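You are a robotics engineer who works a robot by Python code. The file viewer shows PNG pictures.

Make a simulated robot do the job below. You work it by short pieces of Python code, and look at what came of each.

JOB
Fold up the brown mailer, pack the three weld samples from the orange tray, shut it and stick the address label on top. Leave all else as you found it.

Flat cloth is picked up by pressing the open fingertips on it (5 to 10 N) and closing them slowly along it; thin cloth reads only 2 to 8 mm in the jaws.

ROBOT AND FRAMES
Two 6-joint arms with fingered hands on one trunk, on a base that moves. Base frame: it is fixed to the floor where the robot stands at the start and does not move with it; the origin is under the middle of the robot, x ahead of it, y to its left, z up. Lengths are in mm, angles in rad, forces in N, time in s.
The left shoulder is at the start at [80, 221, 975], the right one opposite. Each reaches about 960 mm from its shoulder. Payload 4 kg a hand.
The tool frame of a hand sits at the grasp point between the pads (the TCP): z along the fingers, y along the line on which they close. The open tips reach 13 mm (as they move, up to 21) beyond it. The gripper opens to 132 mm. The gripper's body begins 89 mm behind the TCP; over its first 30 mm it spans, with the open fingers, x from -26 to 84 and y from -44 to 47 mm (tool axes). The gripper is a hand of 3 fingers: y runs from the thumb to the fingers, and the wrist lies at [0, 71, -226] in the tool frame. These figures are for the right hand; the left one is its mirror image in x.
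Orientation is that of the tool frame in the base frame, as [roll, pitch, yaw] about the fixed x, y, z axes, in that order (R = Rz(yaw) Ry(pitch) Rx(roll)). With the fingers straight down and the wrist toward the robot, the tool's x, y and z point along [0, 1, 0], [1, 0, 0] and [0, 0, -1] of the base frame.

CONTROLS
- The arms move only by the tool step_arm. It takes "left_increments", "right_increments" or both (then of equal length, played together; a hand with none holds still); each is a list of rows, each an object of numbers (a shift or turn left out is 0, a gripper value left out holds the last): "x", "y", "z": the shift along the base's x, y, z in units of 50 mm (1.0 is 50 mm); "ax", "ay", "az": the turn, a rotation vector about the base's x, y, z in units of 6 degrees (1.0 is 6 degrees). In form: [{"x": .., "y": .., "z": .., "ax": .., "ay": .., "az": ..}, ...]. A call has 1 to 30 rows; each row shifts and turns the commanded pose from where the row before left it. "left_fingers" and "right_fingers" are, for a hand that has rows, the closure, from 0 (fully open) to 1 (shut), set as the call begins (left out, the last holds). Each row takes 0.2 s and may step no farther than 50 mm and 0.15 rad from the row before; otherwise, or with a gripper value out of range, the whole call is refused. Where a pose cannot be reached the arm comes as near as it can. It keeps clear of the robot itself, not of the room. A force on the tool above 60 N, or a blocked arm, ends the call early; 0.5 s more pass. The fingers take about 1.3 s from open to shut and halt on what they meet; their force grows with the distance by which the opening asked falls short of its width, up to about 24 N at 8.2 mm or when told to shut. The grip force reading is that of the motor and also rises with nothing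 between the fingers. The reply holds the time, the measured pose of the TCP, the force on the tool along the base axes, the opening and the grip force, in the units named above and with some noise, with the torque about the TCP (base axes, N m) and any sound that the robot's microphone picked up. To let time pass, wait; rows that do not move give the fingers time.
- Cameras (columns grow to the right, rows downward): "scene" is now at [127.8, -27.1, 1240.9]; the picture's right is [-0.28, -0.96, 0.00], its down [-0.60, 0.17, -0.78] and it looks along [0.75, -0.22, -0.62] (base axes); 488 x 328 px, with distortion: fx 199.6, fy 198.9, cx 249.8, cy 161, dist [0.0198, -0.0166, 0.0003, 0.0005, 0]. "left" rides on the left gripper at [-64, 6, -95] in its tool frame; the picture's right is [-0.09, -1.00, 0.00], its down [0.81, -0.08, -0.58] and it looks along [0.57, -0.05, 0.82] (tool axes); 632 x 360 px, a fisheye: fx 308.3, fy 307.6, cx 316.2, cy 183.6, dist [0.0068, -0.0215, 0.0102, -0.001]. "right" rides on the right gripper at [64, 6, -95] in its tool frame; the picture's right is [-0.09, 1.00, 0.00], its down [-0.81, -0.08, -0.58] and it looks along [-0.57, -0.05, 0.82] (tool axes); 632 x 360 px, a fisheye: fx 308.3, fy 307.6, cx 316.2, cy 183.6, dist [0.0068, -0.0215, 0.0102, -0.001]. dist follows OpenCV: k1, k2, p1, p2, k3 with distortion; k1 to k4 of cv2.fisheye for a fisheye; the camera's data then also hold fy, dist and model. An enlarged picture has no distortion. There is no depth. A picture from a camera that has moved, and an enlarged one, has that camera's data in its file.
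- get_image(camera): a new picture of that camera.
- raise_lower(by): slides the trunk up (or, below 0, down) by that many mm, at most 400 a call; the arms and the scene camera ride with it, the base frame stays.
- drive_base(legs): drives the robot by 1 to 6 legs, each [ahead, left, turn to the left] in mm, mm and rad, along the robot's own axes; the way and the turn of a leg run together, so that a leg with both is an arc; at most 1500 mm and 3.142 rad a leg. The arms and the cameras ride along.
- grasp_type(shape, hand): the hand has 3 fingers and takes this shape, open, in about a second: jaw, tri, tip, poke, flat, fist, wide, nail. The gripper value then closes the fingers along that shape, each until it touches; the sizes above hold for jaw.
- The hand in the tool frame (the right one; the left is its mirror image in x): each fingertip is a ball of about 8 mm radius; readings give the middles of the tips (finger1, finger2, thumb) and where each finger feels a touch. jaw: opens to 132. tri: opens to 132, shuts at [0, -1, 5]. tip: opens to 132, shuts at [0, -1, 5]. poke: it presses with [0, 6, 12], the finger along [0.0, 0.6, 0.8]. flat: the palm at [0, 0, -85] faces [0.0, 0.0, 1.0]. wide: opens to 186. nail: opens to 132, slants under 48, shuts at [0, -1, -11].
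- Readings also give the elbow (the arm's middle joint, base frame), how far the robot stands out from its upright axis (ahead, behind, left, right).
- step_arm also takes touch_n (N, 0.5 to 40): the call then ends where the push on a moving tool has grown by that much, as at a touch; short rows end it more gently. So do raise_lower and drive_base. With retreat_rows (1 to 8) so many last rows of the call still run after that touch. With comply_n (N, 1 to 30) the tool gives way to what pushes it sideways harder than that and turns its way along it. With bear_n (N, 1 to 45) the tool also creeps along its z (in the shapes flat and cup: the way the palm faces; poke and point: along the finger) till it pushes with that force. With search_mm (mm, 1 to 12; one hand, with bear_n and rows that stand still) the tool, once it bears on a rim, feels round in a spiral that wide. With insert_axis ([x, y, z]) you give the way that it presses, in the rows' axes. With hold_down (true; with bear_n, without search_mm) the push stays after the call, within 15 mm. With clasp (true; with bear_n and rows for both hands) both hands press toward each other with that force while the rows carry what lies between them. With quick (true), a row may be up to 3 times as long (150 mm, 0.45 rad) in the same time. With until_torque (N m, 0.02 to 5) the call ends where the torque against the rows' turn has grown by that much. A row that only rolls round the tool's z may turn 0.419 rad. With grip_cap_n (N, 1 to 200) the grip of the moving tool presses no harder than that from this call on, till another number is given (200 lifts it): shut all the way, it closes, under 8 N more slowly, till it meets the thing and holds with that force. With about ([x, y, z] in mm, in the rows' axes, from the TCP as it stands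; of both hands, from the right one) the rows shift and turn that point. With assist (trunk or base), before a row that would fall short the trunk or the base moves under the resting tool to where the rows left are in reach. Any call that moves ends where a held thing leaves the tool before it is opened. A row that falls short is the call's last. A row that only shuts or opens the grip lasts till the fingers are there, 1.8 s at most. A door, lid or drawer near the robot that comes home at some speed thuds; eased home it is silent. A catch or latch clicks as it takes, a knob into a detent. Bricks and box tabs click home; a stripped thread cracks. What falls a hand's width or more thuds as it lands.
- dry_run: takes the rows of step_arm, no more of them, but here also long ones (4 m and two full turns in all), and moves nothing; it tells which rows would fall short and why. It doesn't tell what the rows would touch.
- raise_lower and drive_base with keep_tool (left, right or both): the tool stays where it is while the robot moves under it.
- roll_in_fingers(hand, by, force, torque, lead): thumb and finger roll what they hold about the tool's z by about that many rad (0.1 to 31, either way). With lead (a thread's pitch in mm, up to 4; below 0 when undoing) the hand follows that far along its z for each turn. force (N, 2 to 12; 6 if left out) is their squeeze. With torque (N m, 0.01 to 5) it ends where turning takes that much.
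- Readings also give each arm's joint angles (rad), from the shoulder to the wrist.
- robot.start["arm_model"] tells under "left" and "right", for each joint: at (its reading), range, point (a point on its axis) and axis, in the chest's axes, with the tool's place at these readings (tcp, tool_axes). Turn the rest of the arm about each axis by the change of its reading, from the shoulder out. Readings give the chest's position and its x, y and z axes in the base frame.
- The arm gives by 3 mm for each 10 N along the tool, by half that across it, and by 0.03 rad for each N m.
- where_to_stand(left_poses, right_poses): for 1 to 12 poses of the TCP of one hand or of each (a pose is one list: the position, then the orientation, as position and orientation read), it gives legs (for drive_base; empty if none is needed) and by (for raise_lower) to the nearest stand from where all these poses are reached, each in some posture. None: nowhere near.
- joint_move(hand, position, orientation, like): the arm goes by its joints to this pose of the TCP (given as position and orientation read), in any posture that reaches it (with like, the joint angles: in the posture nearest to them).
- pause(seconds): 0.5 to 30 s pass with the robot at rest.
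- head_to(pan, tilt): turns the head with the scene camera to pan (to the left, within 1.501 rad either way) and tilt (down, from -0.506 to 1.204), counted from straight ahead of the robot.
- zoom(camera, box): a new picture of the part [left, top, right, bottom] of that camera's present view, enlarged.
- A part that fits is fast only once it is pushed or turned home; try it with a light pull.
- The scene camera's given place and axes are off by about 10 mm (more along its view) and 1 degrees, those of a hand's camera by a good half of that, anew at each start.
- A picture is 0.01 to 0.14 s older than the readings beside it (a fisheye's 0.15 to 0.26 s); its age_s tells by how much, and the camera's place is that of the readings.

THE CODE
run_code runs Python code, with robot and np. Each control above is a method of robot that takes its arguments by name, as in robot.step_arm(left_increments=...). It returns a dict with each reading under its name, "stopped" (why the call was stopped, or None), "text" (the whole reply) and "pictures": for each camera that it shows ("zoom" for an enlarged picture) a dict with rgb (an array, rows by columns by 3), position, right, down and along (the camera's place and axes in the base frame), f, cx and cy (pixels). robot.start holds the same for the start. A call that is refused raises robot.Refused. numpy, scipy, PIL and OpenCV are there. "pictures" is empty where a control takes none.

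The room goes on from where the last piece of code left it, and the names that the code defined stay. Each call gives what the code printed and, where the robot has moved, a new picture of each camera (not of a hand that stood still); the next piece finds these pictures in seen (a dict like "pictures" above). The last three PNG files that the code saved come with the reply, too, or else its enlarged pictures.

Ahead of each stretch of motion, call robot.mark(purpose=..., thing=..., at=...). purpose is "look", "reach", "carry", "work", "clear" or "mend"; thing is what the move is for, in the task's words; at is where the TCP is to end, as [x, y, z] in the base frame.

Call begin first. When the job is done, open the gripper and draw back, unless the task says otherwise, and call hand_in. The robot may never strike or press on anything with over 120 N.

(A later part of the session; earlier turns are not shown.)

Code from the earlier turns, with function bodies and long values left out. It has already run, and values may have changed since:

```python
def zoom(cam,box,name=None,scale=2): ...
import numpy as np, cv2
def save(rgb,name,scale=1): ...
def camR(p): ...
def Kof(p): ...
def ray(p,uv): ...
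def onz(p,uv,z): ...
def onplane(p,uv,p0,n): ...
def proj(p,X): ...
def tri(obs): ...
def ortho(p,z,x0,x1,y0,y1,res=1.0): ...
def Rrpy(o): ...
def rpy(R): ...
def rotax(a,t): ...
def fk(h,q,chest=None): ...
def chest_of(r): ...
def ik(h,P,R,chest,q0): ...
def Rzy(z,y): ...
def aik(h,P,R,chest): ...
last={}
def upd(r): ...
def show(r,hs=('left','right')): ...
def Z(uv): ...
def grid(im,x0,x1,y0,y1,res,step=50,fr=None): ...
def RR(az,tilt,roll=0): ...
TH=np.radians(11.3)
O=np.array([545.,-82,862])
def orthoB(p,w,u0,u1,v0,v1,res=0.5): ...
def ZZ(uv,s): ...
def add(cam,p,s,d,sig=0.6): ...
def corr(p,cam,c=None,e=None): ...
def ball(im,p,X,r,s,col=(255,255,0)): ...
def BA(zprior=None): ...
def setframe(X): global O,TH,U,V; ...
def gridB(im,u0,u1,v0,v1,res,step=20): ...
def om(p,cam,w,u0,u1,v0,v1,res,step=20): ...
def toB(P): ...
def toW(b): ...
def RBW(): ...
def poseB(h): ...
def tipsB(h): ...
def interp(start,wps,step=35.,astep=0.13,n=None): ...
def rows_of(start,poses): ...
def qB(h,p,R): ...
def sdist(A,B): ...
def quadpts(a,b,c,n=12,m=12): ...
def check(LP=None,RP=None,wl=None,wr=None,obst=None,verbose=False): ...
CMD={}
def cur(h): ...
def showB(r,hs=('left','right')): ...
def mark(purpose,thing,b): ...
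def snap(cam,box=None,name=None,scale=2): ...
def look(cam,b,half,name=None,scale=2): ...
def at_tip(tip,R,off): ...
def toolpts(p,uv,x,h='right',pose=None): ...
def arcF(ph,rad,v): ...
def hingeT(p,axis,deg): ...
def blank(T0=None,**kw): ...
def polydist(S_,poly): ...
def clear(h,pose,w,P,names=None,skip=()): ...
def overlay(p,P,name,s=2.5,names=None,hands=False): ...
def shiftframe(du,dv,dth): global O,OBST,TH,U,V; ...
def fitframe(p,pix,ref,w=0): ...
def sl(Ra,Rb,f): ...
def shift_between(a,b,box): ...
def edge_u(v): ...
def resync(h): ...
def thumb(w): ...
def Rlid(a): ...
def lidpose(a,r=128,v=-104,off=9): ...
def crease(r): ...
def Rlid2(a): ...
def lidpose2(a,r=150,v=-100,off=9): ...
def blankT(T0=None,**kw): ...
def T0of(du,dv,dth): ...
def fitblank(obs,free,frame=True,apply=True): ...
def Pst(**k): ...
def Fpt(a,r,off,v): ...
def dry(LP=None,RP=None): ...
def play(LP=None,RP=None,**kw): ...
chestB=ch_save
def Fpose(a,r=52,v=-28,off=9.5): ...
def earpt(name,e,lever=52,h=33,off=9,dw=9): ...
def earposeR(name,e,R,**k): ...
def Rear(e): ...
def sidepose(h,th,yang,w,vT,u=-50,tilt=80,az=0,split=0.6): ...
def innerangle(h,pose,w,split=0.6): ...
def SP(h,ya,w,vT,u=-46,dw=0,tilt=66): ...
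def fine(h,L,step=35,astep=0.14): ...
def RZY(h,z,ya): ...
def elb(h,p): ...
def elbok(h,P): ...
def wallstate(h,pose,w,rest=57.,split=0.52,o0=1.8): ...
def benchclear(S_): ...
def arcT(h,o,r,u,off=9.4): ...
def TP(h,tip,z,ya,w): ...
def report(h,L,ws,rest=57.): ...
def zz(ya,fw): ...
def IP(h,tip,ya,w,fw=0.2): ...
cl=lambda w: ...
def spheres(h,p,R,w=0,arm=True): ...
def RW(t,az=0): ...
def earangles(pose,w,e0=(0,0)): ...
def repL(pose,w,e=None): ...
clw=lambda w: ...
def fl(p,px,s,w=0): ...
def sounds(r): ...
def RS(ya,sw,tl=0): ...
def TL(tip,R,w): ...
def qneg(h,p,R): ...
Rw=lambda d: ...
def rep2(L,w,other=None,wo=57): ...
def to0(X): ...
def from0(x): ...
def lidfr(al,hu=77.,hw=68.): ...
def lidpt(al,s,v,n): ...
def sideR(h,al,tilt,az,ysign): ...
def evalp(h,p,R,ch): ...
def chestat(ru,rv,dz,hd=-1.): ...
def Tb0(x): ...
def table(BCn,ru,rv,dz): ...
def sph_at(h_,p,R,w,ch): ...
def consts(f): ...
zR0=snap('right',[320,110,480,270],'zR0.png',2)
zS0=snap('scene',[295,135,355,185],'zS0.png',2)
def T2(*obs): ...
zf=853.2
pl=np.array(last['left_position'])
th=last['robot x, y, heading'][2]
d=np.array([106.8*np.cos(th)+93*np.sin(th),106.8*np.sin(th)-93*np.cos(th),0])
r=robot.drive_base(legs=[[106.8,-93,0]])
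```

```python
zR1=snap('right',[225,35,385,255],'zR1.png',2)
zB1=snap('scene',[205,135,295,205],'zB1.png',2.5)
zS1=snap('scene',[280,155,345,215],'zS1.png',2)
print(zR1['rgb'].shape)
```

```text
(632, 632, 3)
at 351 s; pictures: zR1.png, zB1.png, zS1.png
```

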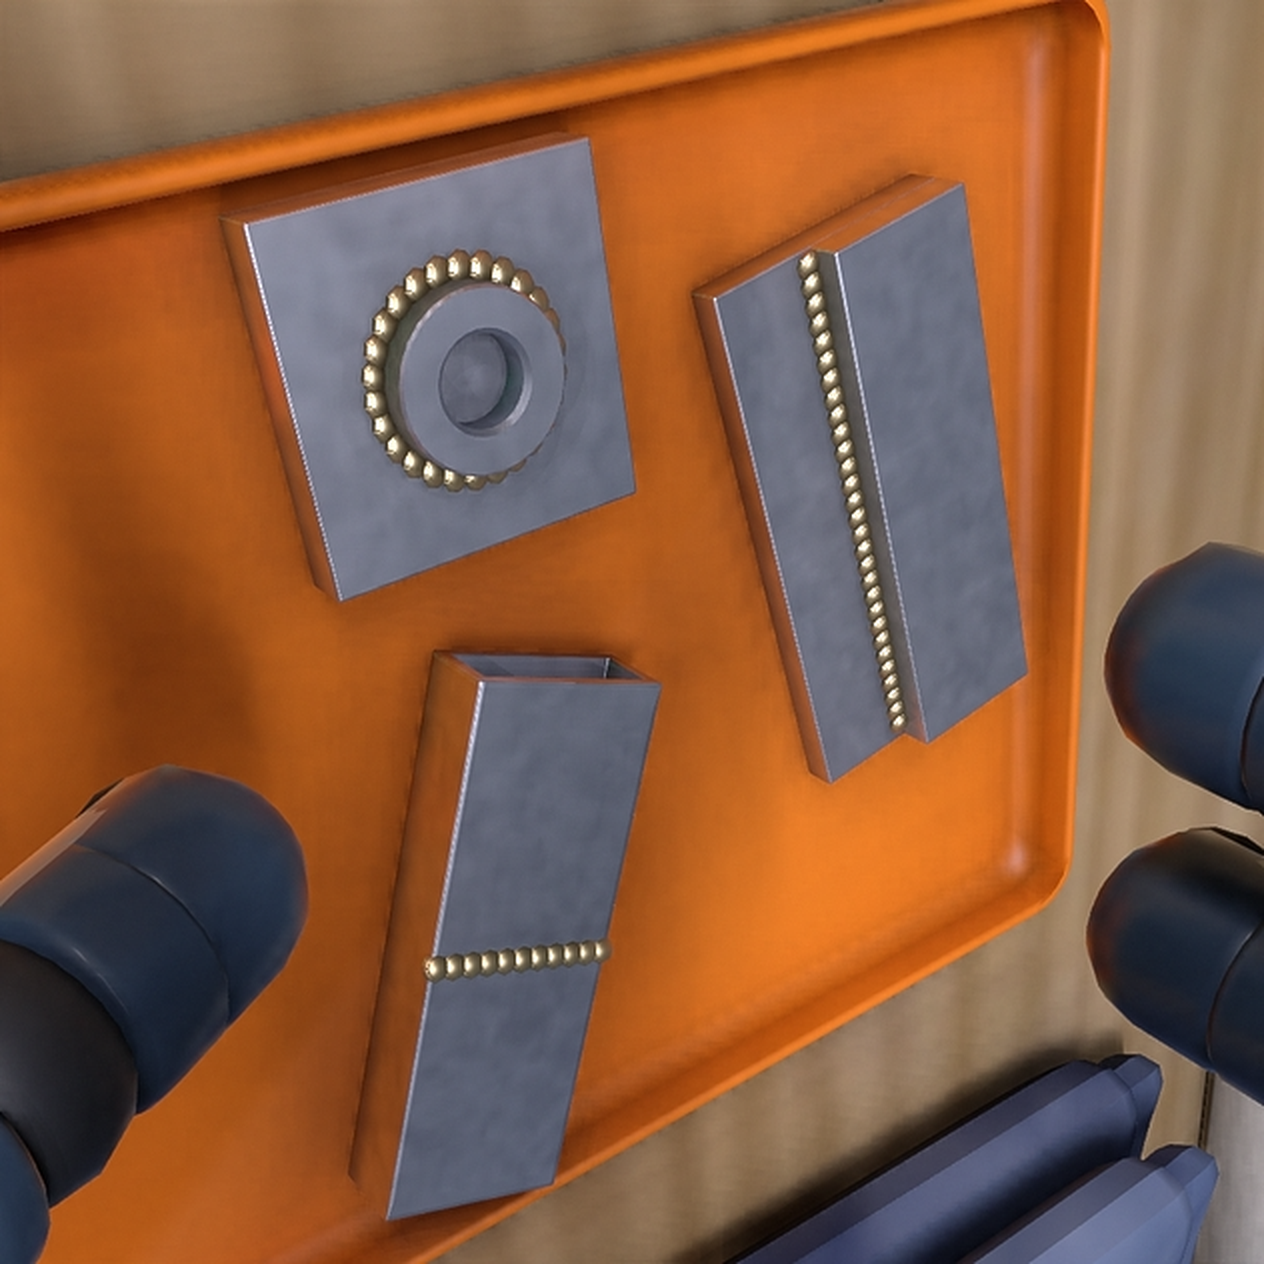

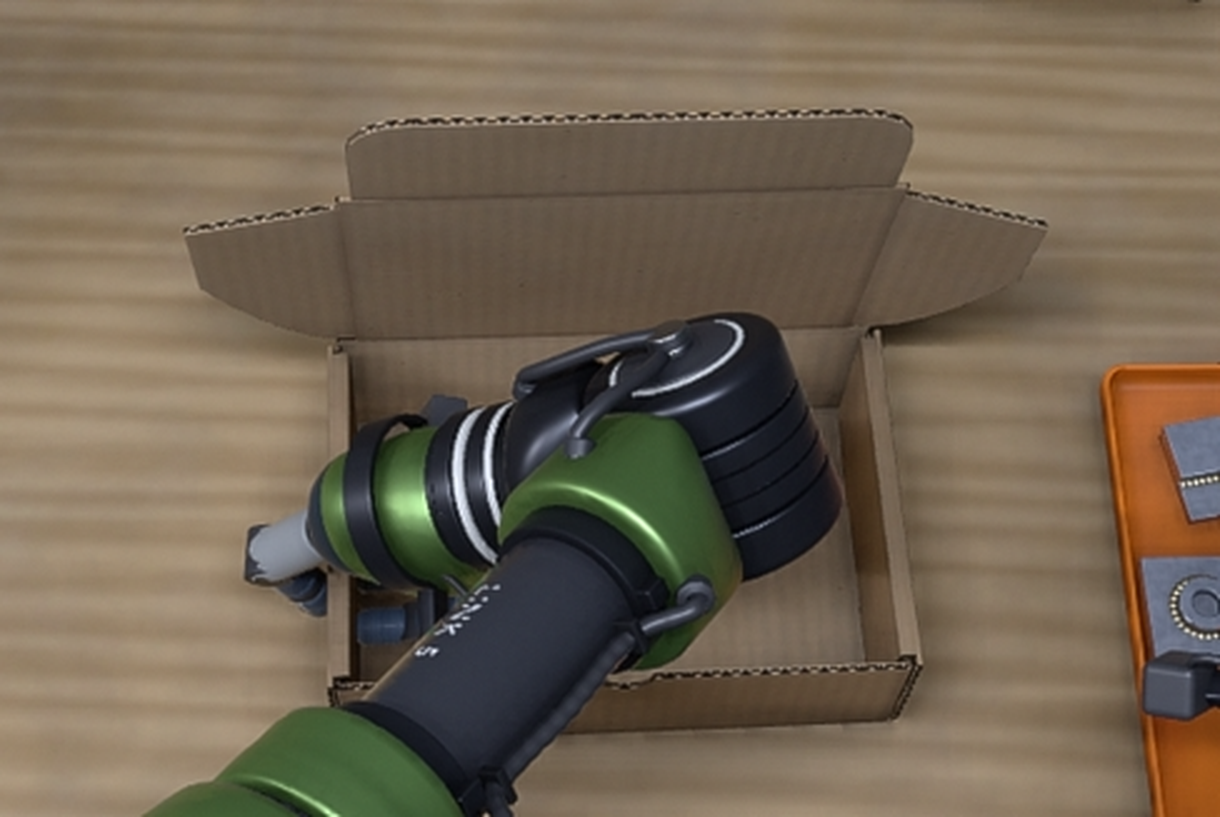

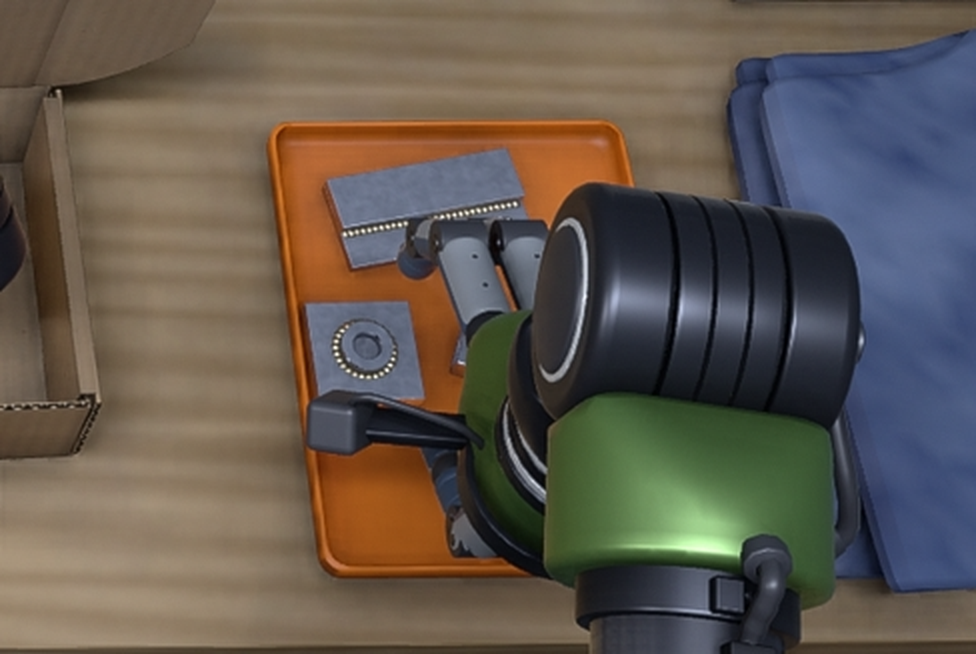

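```python
for nm,a,b in [('pNL',(281,292),(245,225)),('pFL',(521,178),(588,139)),('pFR',(510,459),(635,491)),('pNR',(288,579),(341,600)),('tLN',(386,640),(482,682)),('tLF',(492,625),(659,684)),('tRF',(362,1083),(554,1184)),('tRN',(238,1121),(388,1219)),('stub',(436,395),(486,382)),('lapFL',(800,165),(963,184)),('pNLbot',(243,294),(221,218)),('tLNbot',(328,605),(436,652)),('tRNbot',(186,1077),(350,1172)),('lapFLbot',(740,145),(912,175))]:
    r=T2((zR0,a),(zR1,b))
    print(nm,to0(r[0]).round(1), np.round(r[1],2))
for nm,a,w in [('lapNLtop',(715,297),7),('lapNLbot',(694,292),1),('lapNRtop',(831,781),7),('lapNRbot',(809,770),1),('lapFL',(963,184),13),('lapFR',(1027,673),13),('stepL',(836,253),13),('stepR',(926,742),13)]:
    print(nm,to0(onz(zR1,ZZ(a,2),zf+w)).round(1))
for nm,a,w in [('FL',(331,690),75),('FR',(920,665),75),('BL',(329,350),75),('BR',(880,338),75),('FRbot',(895,718),6),('lidTL',(338,200),219),('lidTR',(905,186),219)]:
    print(nm,to0(onz(zB1,ZZ(a,2.5),zf+w)).round(1))
```

```text
pNL [-101.5 -320.    12.7] [1.24 1.24]
pFL [ -53.8 -319.6   11.5] [0.96 0.96]
pFR [ -53.6 -366.4   12.7] [0.97 0.97]
pNR [-100.5 -366.9   12.9] [1.26 1.26]
tLN [ -85.1 -383.    17.7] [1.24 1.24]
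tLF [ -52.2 -399.6   10.3] [0.41 0.41]
tRF [ -90.  -475.2   20. ] [1.32 1.32]
tRN [-119.  -462.9   20.5] [1.35 1.35]
stub [ -77.3 -343.1   18.6] [1.19 1.19]
lapFL [   8.2 -336.5   15.3] [0.67 0.67]
pNLbot [-103.  -320.5    7.8] [0.19 0.19]
tLNbot [ -85.8 -382.3    6. ] [1.27 1.27]
tRNbot [-119.3 -462.4    7.8] [1.13 1.13]
lapFLbot [   8.5 -336.6    3.7] [0.64 0.64]
lapNLtop [[ -33.5 -345.5    7. ]]
lapNLbot [[ -32.9 -345.8    1. ]]
lapNRtop [[ -16.4 -434.6    7. ]]
lapNRbot [[ -16.6 -434.8    1. ]]
lapFL [[   9.8 -337.6   13. ]]
lapFR [[  26.8 -426.8   13. ]]
stepL [[ -15.6 -342.3   13. ]]
stepR [[   1.2 -431.2   13. ]]
FL [[-133.2   17.4   75. ]]
FR [[-124.6 -213.1   75. ]]
BL [[17.2 25.8 75. ]]
BR [[  21.4 -206.9   75. ]]
FRbot [[-122.2 -211.     6. ]]
lidTL [[  1.9   7.1 219. ]]
lidTR [[   6.7 -200.   219. ]]
at 351 s; pictures: none, as the robot has not moved
```

```python
def thick(p,bot,top,wf):
    B=onz(p,ZZ(bot,2),zf+wf); best=min((np.linalg.norm(proj(p,B+[0,0,h])-ZZ(top,2)),h) for h in np.arange(0,30,0.1))
    return to0(B).round(1),round(best[1],1),round(best[0],2)
for wf in (1,3):
    print('floor',wf)
    for nm,p,b,t in [('pNL',zR1,(221,218),(245,225)),('pNR',zR1,(314,583),(341,600)),('pNL0',zR0,(243,294),(281,292)),('pNR0',zR0,(250,560),(288,579)),('tLN',zR1,(436,652),(482,682)),('tRN',zR1,(350,1172),(388,1219)),('lapNL',zR1,(694,292),(715,297)),('lapNR',zR1,(809,770),(831,781)),('lapFL',zR1,(912,175),(963,184))]:
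        print(nm,thick(p,b,t,wf))
for nm,a,w in [('rim far outer',(1095,450),12),('rim far inner top',(1078,450),12),('rim foot',(1035,450),2),('rim far outer',(1108,100),12),('left rim outer',(500,72),12),('left rim inner',(500,112),12),('left rim foot',(650,135),2),('right rim outer',(800,1040),12),('right rim in',(800,1015),12)]:
    print(nm,to0(onz(zR1,ZZ(a,2),zf+w)).round(1))
print(to0(zR1['position']))
```

```text
floor 1
pNL (array([[-100.8, -322. ,    1. ]]), np.float64(7.2), np.float64(0.64))
pNR (array([[-100.1, -369.6,    1. ]]), np.float64(8.3), np.float64(0.65))
pNL0 (array([[ -96.8, -325. ,    1. ]]), np.float64(6.2), np.float64(9.09))
pNR0 (array([[ -96.5, -369.9,    1. ]]), np.float64(8.0), np.float64(1.68))
tLN (array([[ -84.4, -385.9,    1. ]]), np.float64(13.6), np.float64(0.39))
tRN (array([[-118., -470.,    1.]]), np.float64(14.0), np.float64(0.1))
lapNL (array([[ -32.9, -345.8,    1. ]]), np.float64(5.2), np.float64(0.45))
lapNR (array([[ -16.6, -434.8,    1. ]]), np.float64(6.0), np.float64(0.82))
lapFL (array([[  10.4, -337.7,    1. ]]), np.float64(11.4), np.float64(0.26))
floor 3
pNL (array([[-101.5, -321.6,    3. ]]), np.float64(7.2), np.float64(0.64))
pNR (array([[-100.8, -368.7,    3. ]]), np.float64(8.2), np.float64(0.65))
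pNL0 (array([[ -98.6, -323.6,    3. ]]), np.float64(6.1), np.float64(9.09))
pNR0 (array([[ -98.3, -368.1,    3. ]]), np.float64(7.9), np.float64(1.67))
tLN (array([[ -85.3, -384.8,    3. ]]), np.float64(13.4), np.float64(0.38))
tRN (array([[-118.5, -468.2,    3. ]]), np.float64(13.8), np.float64(0.08))
lapNL (array([[ -34.3, -345.2,    3. ]]), np.float64(5.1), np.float64(0.45))
lapNR (array([[ -18.1, -433.2,    3. ]]), np.float64(6.0), np.float64(0.82))
lapFL (array([[   8.6, -337.1,    3. ]]), np.float64(11.3), np.float64(0.26))
rim far outer [[  43.4 -388.8   12. ]]
rim far inner top [[  39.  -387.5   12. ]]
rim foot [[  38.7 -389.8    2. ]]
rim far outer [[  42.2 -331.3   12. ]]
left rim outer [[ -66.2 -310.7   12. ]]
left rim inner [[ -67. -315.   12.]]
left rim foot [[ -38.6 -323.3    2. ]]
right rim outer [[ -31.  -484.2   12. ]]
right rim in [[ -30.6 -478.2   12. ]]
[-172.0485098  -282.85973867  201.30121767]
at 351 s; pictures: none, as the robot has not moved
```

```python
def setframe(u0,v0,deg):
    X=from0([u0,v0,0]); b=toB(X); shiftframe(b[0],b[1],(12+deg)-np.degrees(TH))
setframe(-66,-94,0)
print(to0(O),np.degrees(TH))
ch=chestB(); print(ch[0], poseB('left'),poseB('right'))
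S={'lap':(Tb0([-3.9,-385.7,0]),10.5),'pipe':(Tb0([-77.5,-345,0]),1.0),'tube':(Tb0([-87,-433,0]),-22)}
for n,(c,a) in S.items():
    print(n,c.round(1))
    for w in (15,30,50,80,110):
        print('  w',w,[ (t,round(evalp('right',np.array([c[0],c[1],w]),RR(a,t),ch)[0],2)) for t in (0,3,8,15,25)],[ (az,round(evalp('right',np.array([c[0],c[1],w]),RR(az,0),ch)[0],2)) for az in (30,45,60,90,120)])
for u,v in [(0,45),(0,-48),(35,0)]:
    for w in (15,60,110):
        print(u,v,w,[ (az,round(evalp('right',np.array([u,v,w]),RR(az,0),ch)[0],2)) for az in (30,45,60,90,120,150)])
```

```text
[-6.60000000e+01 -9.40000000e+01 -2.30555081e-02] 11.999999999999998
[-485.36549281   15.52036352  710.62305551] (array([ -7.3256288 , 109.27914136,  24.82305551]), array([[ 9.95338419e-01,  3.48198338e-04,  9.64433057e-02],
       [-3.22996215e-02, -9.41042019e-01,  3.36744196e-01],
       [ 9.08744568e-02, -3.38289518e-01, -9.36644028e-01]])) (array([ -54.90571586, -252.1259711 ,  121.42305551]), array([[ 0.00123582,  0.80293113,  0.59607053],
       [ 0.99998674, -0.00397261,  0.00327802],
       [ 0.00499998,  0.59605857, -0.80292539]]))
lap [  62.1 -291.7    0. ]
  w 15 [(0, -9), (3, np.float64(0.26)), (8, np.float64(0.24)), (15, np.float64(0.28)), (25, np.float64(0.4))] [(30, np.float64(0.31)), (45, np.float64(0.34)), (60, np.float64(0.42)), (90, np.float64(0.66)), (120, np.float64(0.97))]
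  w 30 [(0, np.float64(0.19)), (3, np.float64(0.17)), (8, np.float64(0.18)), (15, np.float64(0.23)), (25, np.float64(0.35))] [(30, np.float64(0.22)), (45, np.float64(0.28)), (60, np.float64(0.36)), (90, np.float64(0.62)), (120, np.float64(0.93))]
  w 50 [(0, np.float64(0.08)), (3, np.float64(0.08)), (8, np.float64(0.1)), (15, np.float64(0.16)), (25, np.float64(0.28))] [(30, np.float64(0.13)), (45, np.float64(0.2)), (60, np.float64(0.3)), (90, np.float64(0.56)), (120, np.float64(0.88))]
  w 80 [(0, np.float64(-0.05)), (3, np.float64(-0.04)), (8, np.float64(-0.0)), (15, np.float64(0.06)), (25, np.float64(0.19))] [(30, np.float64(0.02)), (45, np.float64(0.11)), (60, np.float64(0.21)), (90, np.float64(0.49)), (120, np.float64(0.8))]
  w 110 [(0, np.float64(-0.15)), (3, np.float64(-0.14)), (8, np.float64(-0.1)), (15, np.float64(-0.03)), (25, np.float64(0.1))] [(30, np.float64(-0.07)), (45, np.float64(0.02)), (60, np.float64(0.14)), (90, np.float64(0.42)), (120, np.float64(0.73))]
pipe [ -11.5 -251.     0. ]
  w 15 [(0, np.float64(0.01)), (3, np.float64(0.03)), (8, np.float64(0.08)), (15, np.float64(0.16)), (25, np.float64(0.32))] [(30, np.float64(0.08)), (45, np.float64(0.16)), (60, np.float64(0.26)), (90, np.float64(0.54)), (120, np.float64(0.87))]
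  w 30 [(0, np.float64(-0.05)), (3, np.float64(-0.02)), (8, np.float64(0.03)), (15, np.float64(0.12)), (25, np.float64(0.28))] [(30, np.float64(0.03)), (45, np.float64(0.11)), (60, np.float64(0.22)), (90, np.float64(0.5)), (120, np.float64(0.83))]
  w 50 [(0, np.float64(-0.12)), (3, np.float64(-0.09)), (8, np.float64(-0.04)), (15, np.float64(0.05)), (25, np.float64(0.22))] [(30, np.float64(-0.03)), (45, np.float64(0.06)), (60, np.float64(0.17)), (90, np.float64(0.45)), (120, np.float64(0.79))]
  w 80 [(0, np.float64(-0.21)), (3, np.float64(-0.18)), (8, np.float64(-0.13)), (15, np.float64(-0.04)), (25, np.float64(0.13))] [(30, np.float64(-0.12)), (45, np.float64(-0.02)), (60, np.float64(0.09)), (90, np.float64(0.38)), (120, np.float64(0.72))]
  w 110 [(0, np.float64(-0.3)), (3, np.float64(-0.27)), (8, np.float64(-0.22)), (15, np.float64(-0.12)), (25, np.float64(0.04))] [(30, np.float64(-0.2)), (45, np.float64(-0.1)), (60, np.float64(0.02)), (90, np.float64(0.32)), (120, np.float64(0.65))]
tube [ -21. -339.    0.]
  w 15 [(0, np.float64(0.02)), (3, np.float64(0.04)), (8, np.float64(0.08)), (15, np.float64(0.17)), (25, np.float64(0.32))] [(30, np.float64(0.16)), (45, np.float64(0.26)), (60, np.float64(0.38)), (90, np.float64(0.68)), (120, np.float64(0.95))]
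  w 30 [(0, np.float64(-0.04)), (3, np.float64(-0.01)), (8, np.float64(0.03)), (15, np.float64(0.12)), (25, np.float64(0.28))] [(30, np.float64(0.11)), (45, np.float64(0.21)), (60, np.float64(0.34)), (90, np.float64(0.64)), (120, np.float64(0.91))]
  w 50 [(0, np.float64(-0.11)), (3, np.float64(-0.08)), (8, np.float64(-0.03)), (15, np.float64(0.06)), (25, np.float64(0.22))] [(30, np.float64(0.05)), (45, np.float64(0.16)), (60, np.float64(0.29)), (90, np.float64(0.59)), (120, np.float64(0.88))]
  w 80 [(0, np.float64(-0.2)), (3, np.float64(-0.18)), (8, np.float64(-0.12)), (15, np.float64(-0.03)), (25, np.float64(0.13))] [(30, np.float64(-0.03)), (45, np.float64(0.08)), (60, np.float64(0.21)), (90, np.float64(0.52)), (120, np.float64(0.82))]
  w 110 [(0, np.float64(-0.3)), (3, np.float64(-0.27)), (8, np.float64(-0.21)), (15, np.float64(-0.12)), (25, np.float64(0.04))] [(30, np.float64(-0.11)), (45, np.float64(0.01)), (60, np.float64(0.14)), (90, np.float64(0.46)), (120, np.float64(0.77))]
0 45 15 [(30, -9), (45, -9), (60, np.float64(0.25)), (90, np.float64(0.36)), (120, np.float64(0.56)), (150, np.float64(0.85))]
0 45 60 [(30, np.float64(0.02)), (45, np.float64(0.03)), (60, np.float64(0.06)), (90, np.float64(0.19)), (120, np.float64(0.43)), (150, np.float64(0.73))]
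0 45 110 [(30, np.float64(-0.18)), (45, np.float64(-0.17)), (60, np.float64(-0.12)), (90, np.float64(0.05)), (120, np.float64(0.31)), (150, np.float64(0.61))]
0 -48 15 [(30, np.float64(0.09)), (45, np.float64(0.12)), (60, np.float64(0.16)), (90, np.float64(0.33)), (120, np.float64(0.6)), (150, np.float64(0.92))]
0 -48 60 [(30, np.float64(-0.09)), (45, np.float64(-0.06)), (60, np.float64(0.0)), (90, np.float64(0.2)), (120, np.float64(0.49)), (150, np.float64(0.81))]
0 -48 110 [(30, np.float64(-0.25)), (45, np.float64(-0.21)), (60, np.float64(-0.14)), (90, np.float64(0.08)), (120, np.float64(0.37)), (150, np.float64(0.69))]
35 0 15 [(30, -9), (45, -9), (60, -9), (90, np.float64(0.42)), (120, np.float64(0.63)), (150, np.float64(0.93))]
35 0 60 [(30, np.float64(0.06)), (45, np.float64(0.07)), (60, np.float64(0.11)), (90, np.float64(0.25)), (120, np.float64(0.5)), (150, np.float64(0.81))]
35 0 110 [(30, np.float64(-0.15)), (45, np.float64(-0.13)), (60, np.float64(-0.07)), (90, np.float64(0.11)), (120, np.float64(0.38)), (150, np.float64(0.69))]
at 351 s; pictures: none, as the robot has not moved
```

```python
am=robot.start['arm_model']['right']
print([j['range'] for j in (am['joints'] if isinstance(am,dict) and 'joints' in am else am)] if True else '')
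for n,(c,a) in S.items():
    for w in (7,30,60,110):
        m,q=evalp('right',np.array([c[0],c[1],w]),RR(a+180,0),ch)
        print(n,w,round(m,2),None if q is None else np.round(q,2))
for w in (5,7,10):
  for t in (0,2,3,4):
    m,q=evalp('right',np.array([62,-291,w]),RR(10.5,t),ch); print('lap',w,t,round(m,2),None if q is None else np.round(q,2))
for az in (90,120,135):
  for u,v in [(0,45),(0,-48),(35,0),(-10,45)]:
    m,q=evalp('right',np.array([u,v,5]),RR(az,0),ch); print(az,u,v,round(m,2),None if q is None else np.round(q,2))
```

```text
Traceback (most recent call last):
  File "code178", line 2, in <module>
    print([j['range'] for j in (am['joints'] if isinstance(am,dict) and 'joints' in am else am)] if True else '')
           ~^^^^^^^^^
TypeError: string indices must be integers, not 'str'
at 351 s; pictures: none, as the robot has not moved
```

```python
print(am)
for n,(c,a) in S.items():
    for w in (7,30,60,110):
        m,q=evalp('right',np.array([c[0],c[1],w]),RR(a+180,0),ch)
        print(n,w,round(m,2),None if q is None else np.round(q,2))
for w in (5,7,10):
  for t in (0,2,3,4):
    m,q=evalp('right',np.array([62,-291,w]),RR(10.5,t),ch); print('lap',w,t,round(m,2),None if q is None else np.round(q,2))
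for az in (90,120,135):
  for u,v in [(0,45),(0,-48),(35,0),(-10,45)]:
    m,q=evalp('right',np.array([u,v,5]),RR(az,0),ch); print(az,u,v,round(m,2),None if q is None else np.round(q,2))
```

```text
{'at': [-0.07016, 1.33361, 0.0, 2.25043, -0.04939, 2.00381, 0.03316], 'range': [[-1.8675, 1.8675], [-1.15192, 2.16421], [0.0, 0.0], [0.03491, 2.56563], [-2.86234, 2.86234], [-2.00713, 2.00713], [-3.00197, 3.00197]], 'point': [[76.7, -220.9, 104.0], [77.0, -220.9, 0.4], [186.2, -213.3, -25.8], [449.7, -194.8, -49.8], [436.8, -195.6, 65.4], [336.9, -202.6, 275.2], [292.1, -202.6, 221.4]], 'axis': [[0.003, 0.0001, -1.0], [0.07, -0.9975, 0.0001], [0.0, 0.0, 0.0], [0.07, -0.9975, 0.0001], [-0.4298, -0.0301, 0.9024], [0.0255, -0.9995, -0.0212], [-0.639, 0.0, -0.7692]], 'slides': [False, False, False, False, False, False, False], 'tcp': [267.3, -202.6, 49.3], 'tool_axes': [[0.0, 1.0, 0.0], [1.0, 0.0, 0.005], [0.005, 0.0, -1.0]]}
lap 7 0.5 [ 0.22  0.14  0.    1.2   0.4  -0.74  2.51]
lap 30 0.46 [ 0.22  0.12  0.    1.3   0.37 -0.81  2.55]
lap 60 0.41 [ 0.22  0.1   0.    1.41  0.34 -0.89  2.59]
lap 110 0.35 [ 0.22  0.09  0.    1.57  0.31 -1.03  2.65]
pipe 7 0.1 [ 0.12 -0.09  0.    1.47  0.16 -0.7   2.9 ]
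pipe 30 0.08 [ 0.12 -0.11  0.    1.56  0.14 -0.76  2.92]
pipe 60 0.07 [ 0.12 -0.12  0.    1.66  0.13 -0.85  2.93]
pipe 110 0.04 [ 0.12 -0.13  0.    1.82  0.12 -1.    2.96]
tube 7 -0.03 [ 0.3  -0.07  0.    1.45 -0.07 -0.69 -3.03]
tube 30 -0.04 [ 0.3  -0.08  0.    1.53 -0.06 -0.76 -3.04]
tube 60 -0.05 [ 0.3  -0.1   0.    1.64 -0.06 -0.84 -3.05]
tube 110 -0.06 [ 0.3  -0.11  0.    1.79 -0.05 -0.99 -3.06]
lap 5 0 -9 None
lap 5 2 -9 None
lap 5 3 0.34 [ 0.12  0.66  0.    0.39 -0.19 -1.67 -0.28]
lap 5 4 0.32 [ 0.12  0.61  0.    0.48 -0.19 -1.69 -0.29]
lap 7 0 -9 None
lap 7 2 0.26 [ 0.12  0.71  0.    0.29 -0.19 -1.64 -0.27]
lap 7 3 0.32 [ 0.12  0.64  0.    0.43 -0.19 -1.69 -0.28]
lap 7 4 0.3 [ 0.12  0.6   0.    0.5  -0.19 -1.71 -0.29]
lap 10 0 -9 None
lap 10 2 0.32 [ 0.12  0.67  0.    0.38 -0.2  -1.69 -0.28]
lap 10 3 0.29 [ 0.12  0.62  0.    0.47 -0.19 -1.71 -0.29]
lap 10 4 0.28 [ 0.12  0.59  0.    0.54 -0.19 -1.73 -0.3 ]
90 0 45 0.41 [-0.68  0.56  0.    0.56 -0.53 -1.59 -0.79]
90 0 -48 0.36 [-0.52  0.32  0.    0.95 -0.6  -1.64 -0.99]
90 35 0 0.48 [-0.57  0.58  0.    0.52 -0.58 -1.53 -0.86]
90 -10 45 0.38 [-0.69  0.51  0.    0.64 -0.53 -1.63 -0.8 ]
120 0 45 0.59 [-0.71  0.39  0.    0.84 -0.7  -1.42 -1.23]
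120 0 -48 0.62 [-0.54  0.2   0.    1.12 -0.71 -1.38 -1.41]
120 35 0 0.66 [-0.59  0.4   0.    0.83 -0.72 -1.35 -1.31]
120 -10 45 0.57 [-0.72  0.36  0.    0.89 -0.69 -1.44 -1.23]
135 0 45 0.72 [-0.71  0.32  0.    0.95 -0.73 -1.29 -1.44]
135 0 -48 0.78 [-0.54  0.15  0.    1.19 -0.72 -1.23 -1.62]
135 35 0 0.8 [-0.59  0.33  0.    0.94 -0.74 -1.21 -1.53]
135 -10 45 0.7 [-0.72  0.29  0.    0.99 -0.73 -1.3  -1.44]
at 351 s; pictures: none, as the robot has not moved
```

```python
pL,RL=poseB('left')
LP=interp((pL,RL),[(np.array([-13.6,110.1,21.5]),Rw(-2.7)@RL,3),(np.array([-13.6,110.1,15.8]),Rw(-2.7)@RL,3)])
RP=interp(cur('right'),[(np.array([10,-275,95.]),RR(6,24),3),(np.array([57,-291,48.]),RR(10.5,8),4)])
print(len(LP),len(RP), dry(LP,RP))
mark('carry','brown mailer',LP[-1][0])
r=play(LP,RP,rf=cl(55))
zR2=look('right',[62,-291,8],90,'zR2.png',2)
```

```text
6 7 True
L [-11.7, 108.4, 15.1] z [0.11, 0.33, -0.94] y [-0.04, -0.94, -0.33] F [0.3, 0.5, 0.4] w 12.2 g 23.9 tips [[-24.4, 102.3, 10.5], [0.2, 102.8, 12.7], [-10.1, 122.2, 16.0]]
R [58.4, -291.9, 46.1] z [0.14, 0.03, -0.99] y [0.97, 0.19, 0.14] F [-0.0, -0.1, -0.3] w 54.7 g 0.1 tips [[90.7, -272.6, 46.3], [95.5, -297.2, 46.2], [22.5, -299.0, 37.2]]
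  | left_touch: [[-14.2, 4.4, 6.1], [10.4, 0.6, 6.4], [1.1, -8.6, 1.7]]
at 354 s; pictures: scene, right, left, zR2.png
```

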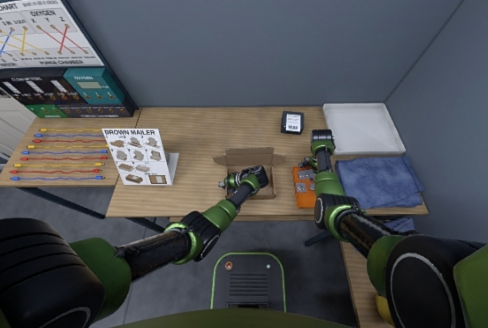

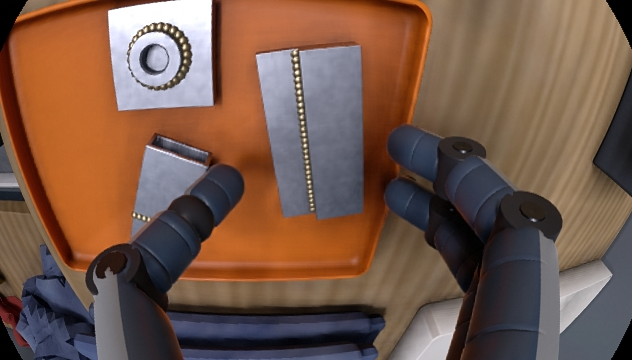

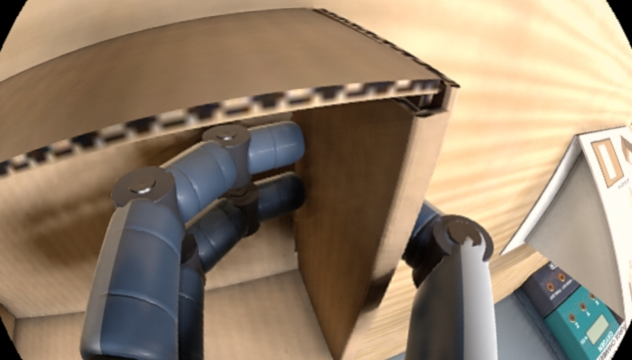

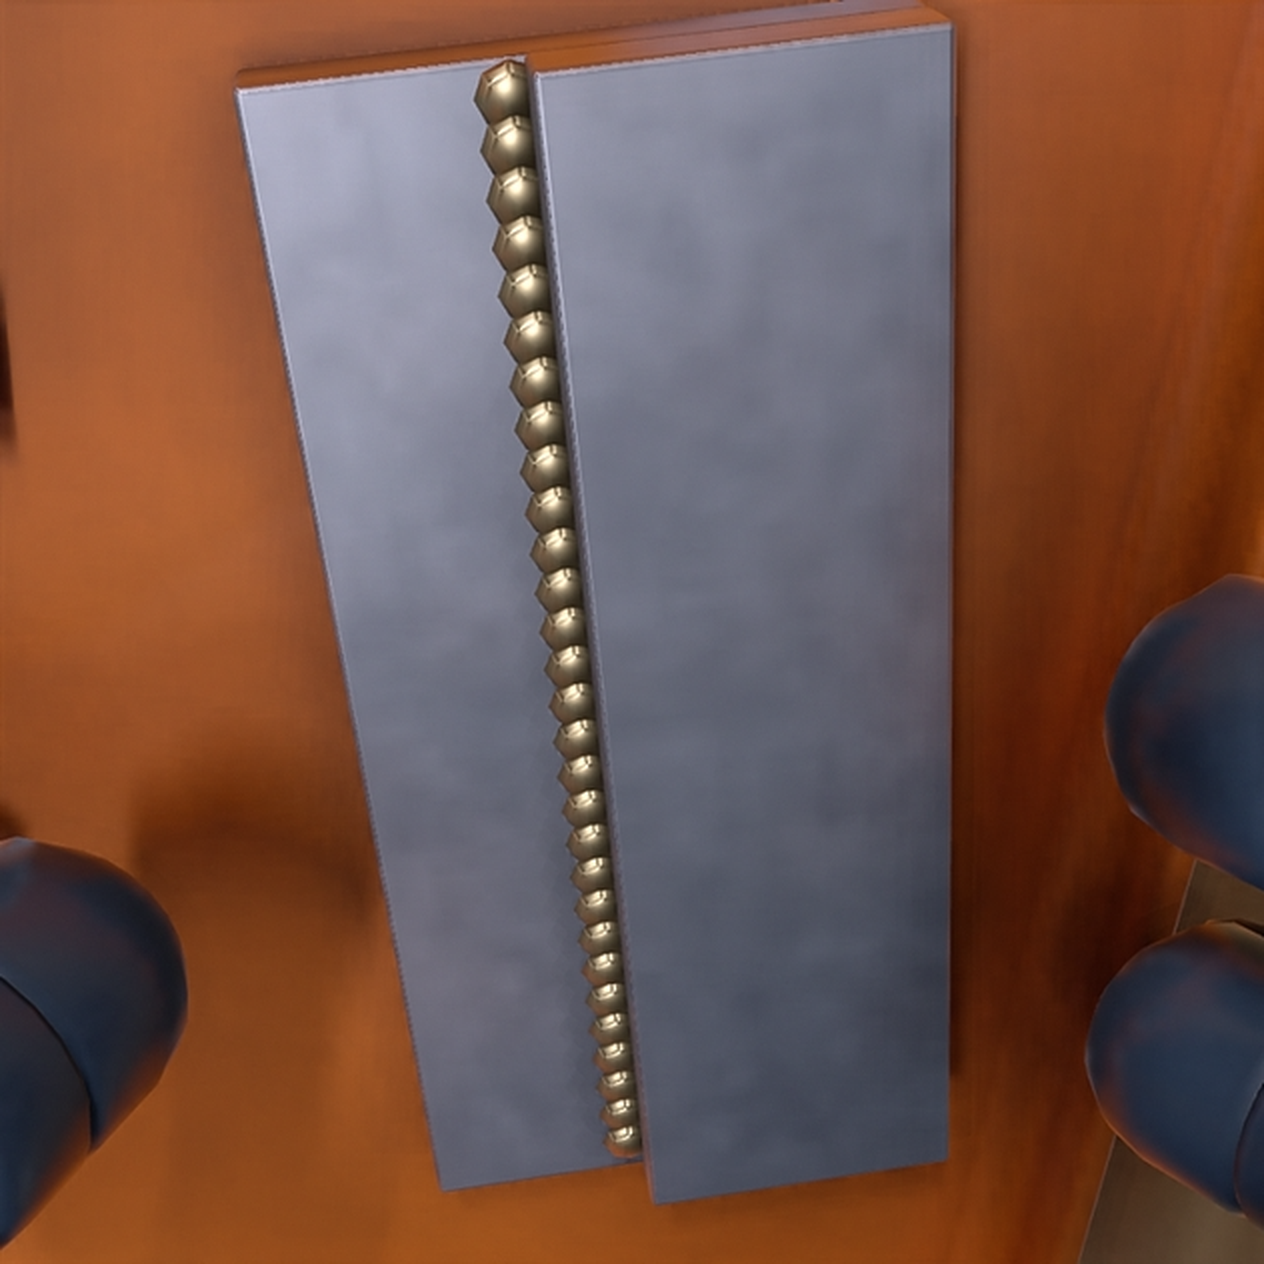

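```python
for nm,a,b in [('NL',(715,297),(238,91)),('NR',(831,781),(442,1190)),('FL',(963,184),(951,25)),('FR',(1027,673),(948,1161)),('stepL',(836,253),(536,74)),('stepR',(926,742),(655,1203))]:
    r_=T2((zR1,a),(zR2,b)); print(nm,toB(r_[0]).round(1),np.round(r_[1],2))
pr=snap('right',None,'r_full.png',2)
zR2b=snap('right',[90,0,250,160],'zR2b.png',2)
print(chestB()[0], last['trunk travel left (down, up)'])
```

```text
NL [  33.  -252.3    6.3] [0.55 0.55]
NR [  49.8 -341.3    7.4] [0.75 0.75]
FL [  77.  -244.2   11.7] [0.26 0.26]
FR [  93.9 -334.1   12.5] [0.72 0.72]
stepL [  51.2 -249.    12.1] [0.4 0.4]
stepR [  67.9 -338.3   12.8] [0.76 0.76]
[-482.09979656   13.08823934  711.82305551] [-818.0, 22.0]
at 354 s; pictures: r_full.png, zR2b.png
```

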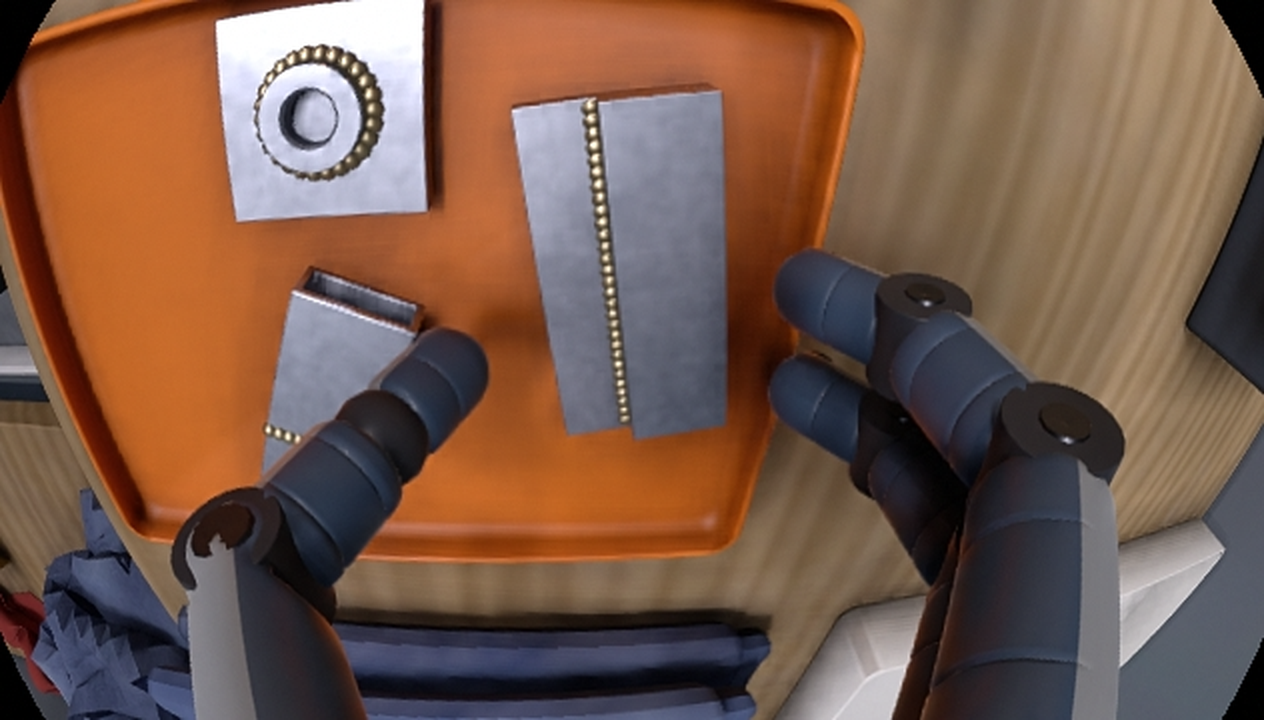

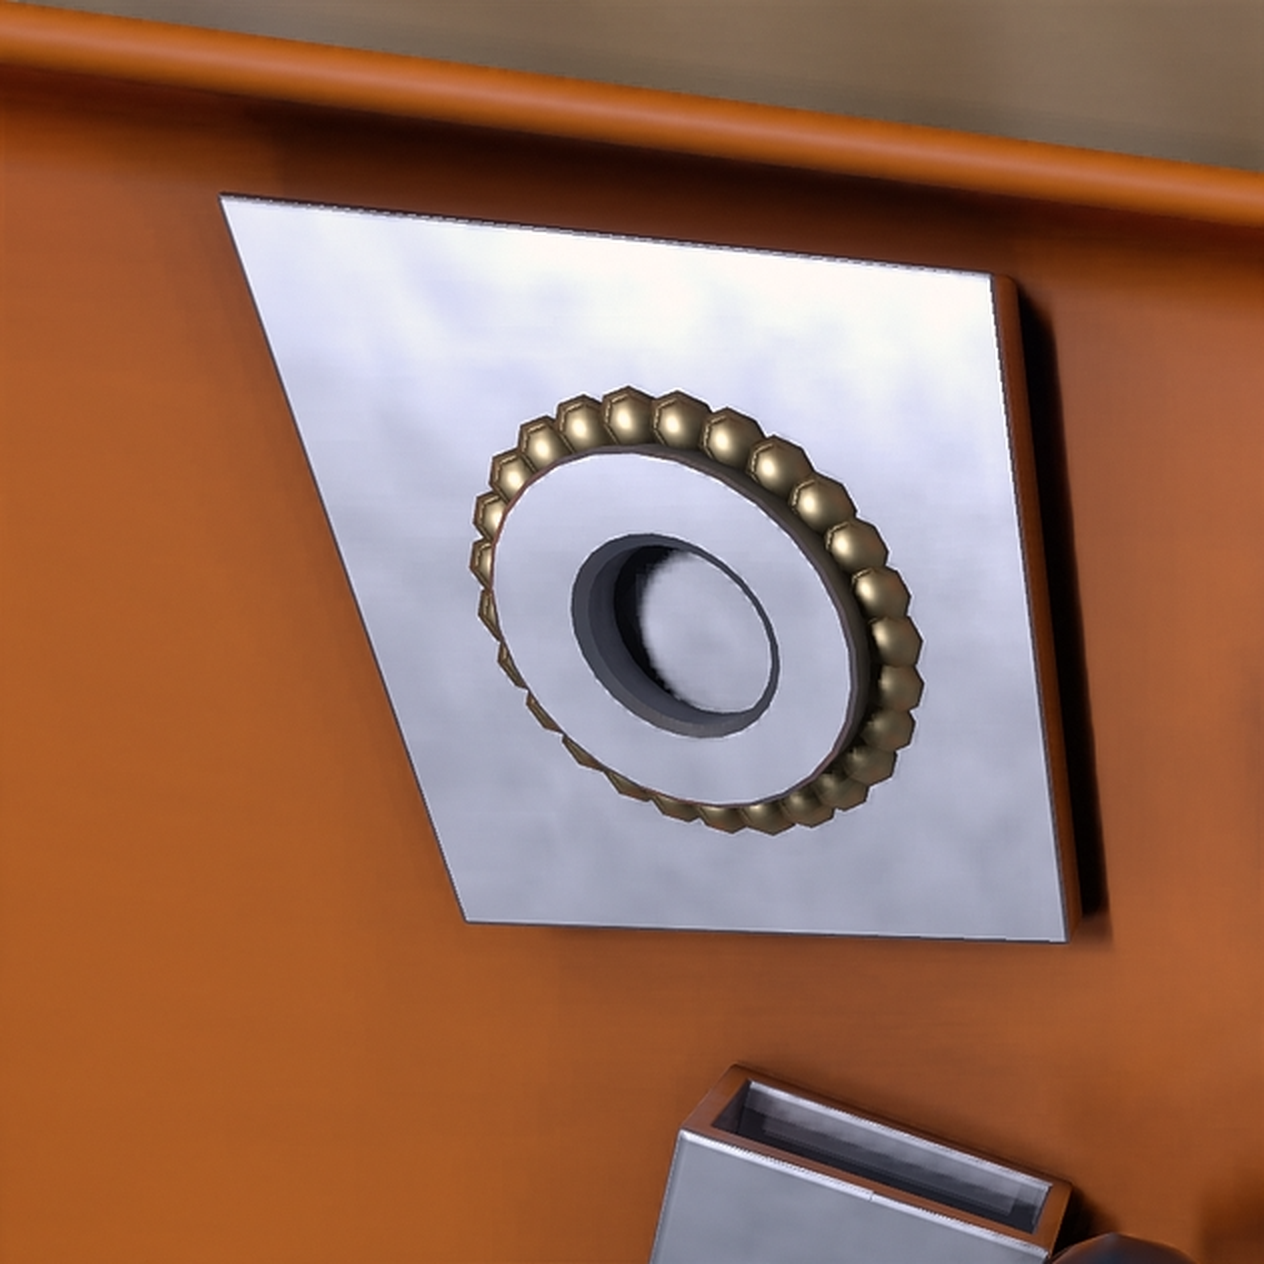

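```python
zR2c=snap('right',[345,0,445,140],'zR2c.png',2)
for nm,a,b in [('pNL',(245,225),(222,197)),('pFL',(588,139),(991,275)),('pFR',(635,491),(1066,940)),('pNR',(341,600),(467,921)),('tLN',(482,682),(681,1131)),('stub',(486,382),(675,635))]:
    r_=T2((zR1,a),(zR2b,b)); print(nm,toB(r_[0]).round(1),np.round(r_[1],2))
r_=tri([(zR1,ZZ((1102,14),2)),(pr,ZZ((856,14),2))]); print('rim corner',toB(r_[0]).round(1),r_[1])
```

```text
pNL [ -35.1 -228.     9.2] [0.38 0.38]
pFL [  13.2 -227.1    8.6] [0.24 0.24]
pFR [  14.2 -275.4    8.7] [0.53 0.53]
pNR [ -34.  -276.2    9.4] [0.68 0.68]
tLN [ -18.7 -292.    15.6] [0.72 0.72]
stub [ -10.5 -251.5   15.4] [0.45 0.45]
rim corner [ 102.3 -222.8   16. ] [1.4916133300892163, 1.4916133300890773]
at 354 s; pictures: zR2c.png
```

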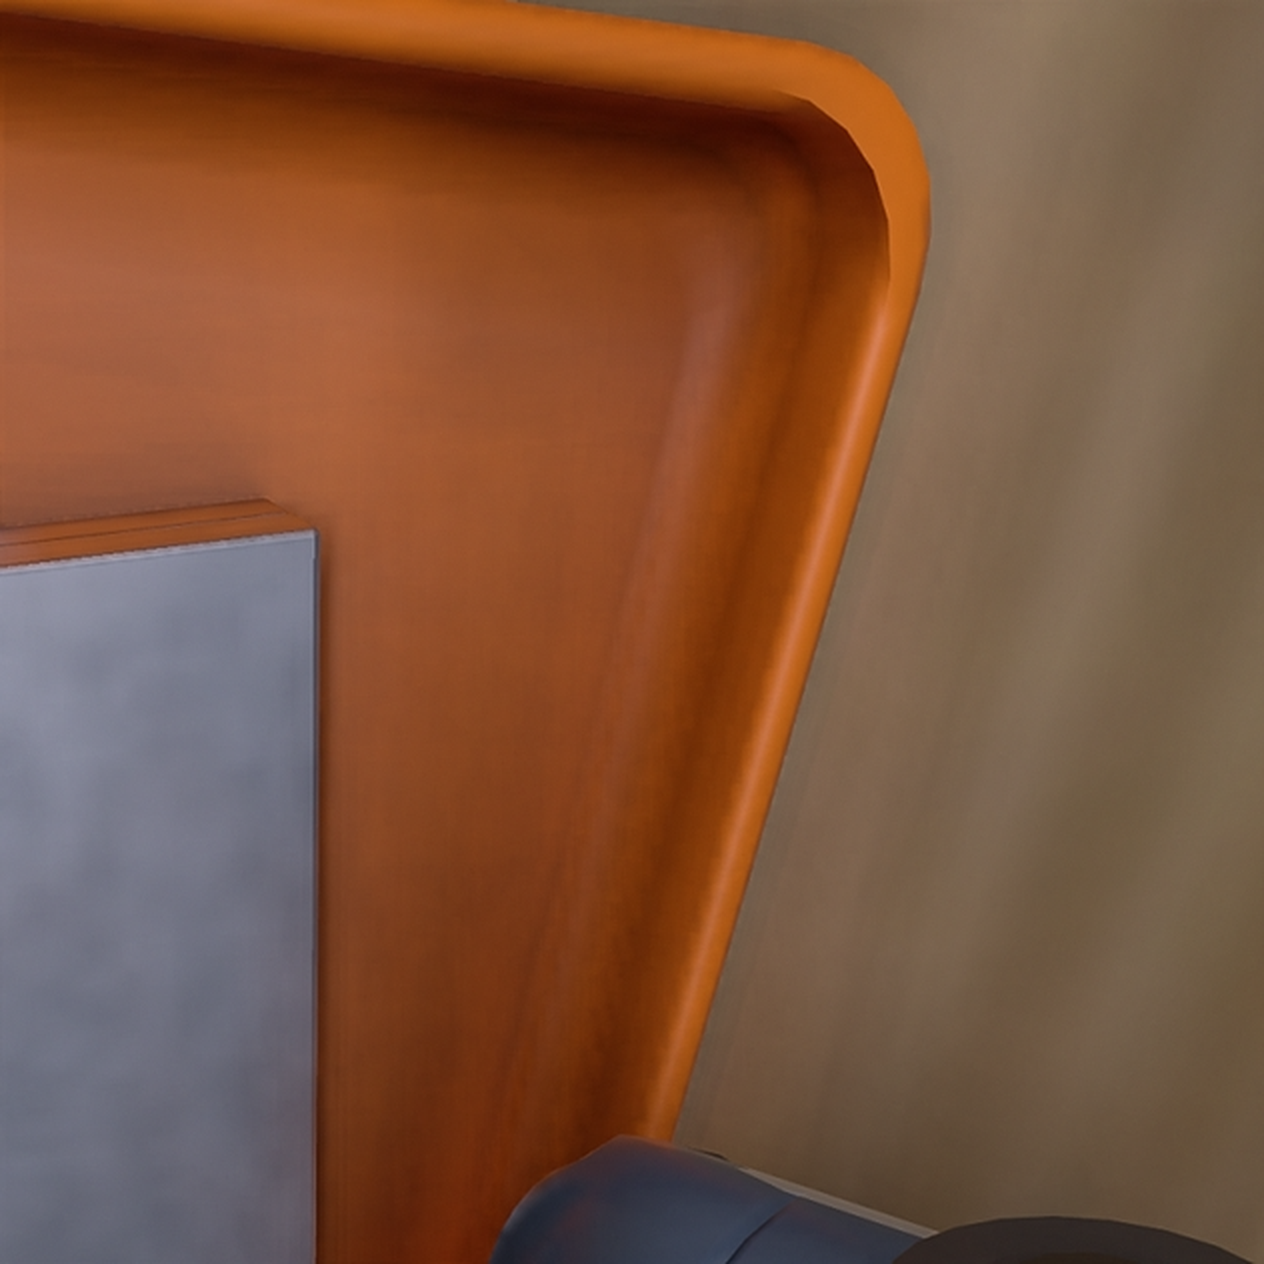

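```python
for w in (12,15):
    for nm,a in [('in',(868,340)),('out',(908,340)),('in',(652,1100)),('out',(686,1100))]:
        print(w,nm,toB(onz(zR2c,ZZ(a,2),zf+w)).round(1))
for nm,a in [('foot',(760,400)),('fillet start',(680,400)),('foot',(600,1000)),('FL',(268,499))]:
    print(nm,toB(onz(zR2c,ZZ(a,2),zf+1)).round(1))
print('FLtop',toB(onz(zR2c,ZZ((316,531),2),zf+12.3)).round(1))
```

```text
12 in [[ 106.9 -232.    12. ]]
12 out [[ 109.3 -231.8   12. ]]
12 in [[ 107.  -276.9   12. ]]
12 out [[ 109.4 -276.7   12. ]]
15 in [[ 105.3 -231.9   15. ]]
15 out [[ 107.6 -231.7   15. ]]
15 in [[ 105.4 -275.8   15. ]]
15 out [[ 107.8 -275.6   15. ]]
foot [[ 106.8 -236.     1. ]]
fillet start [[ 101.6 -236.5    1. ]]
foot [[ 106.7 -273.7    1. ]]
FL [[  76.9 -244.1    1. ]]
FLtop [[  76.8 -244.3   12.3]]
at 354 s; pictures: none, as the robot has not moved
```

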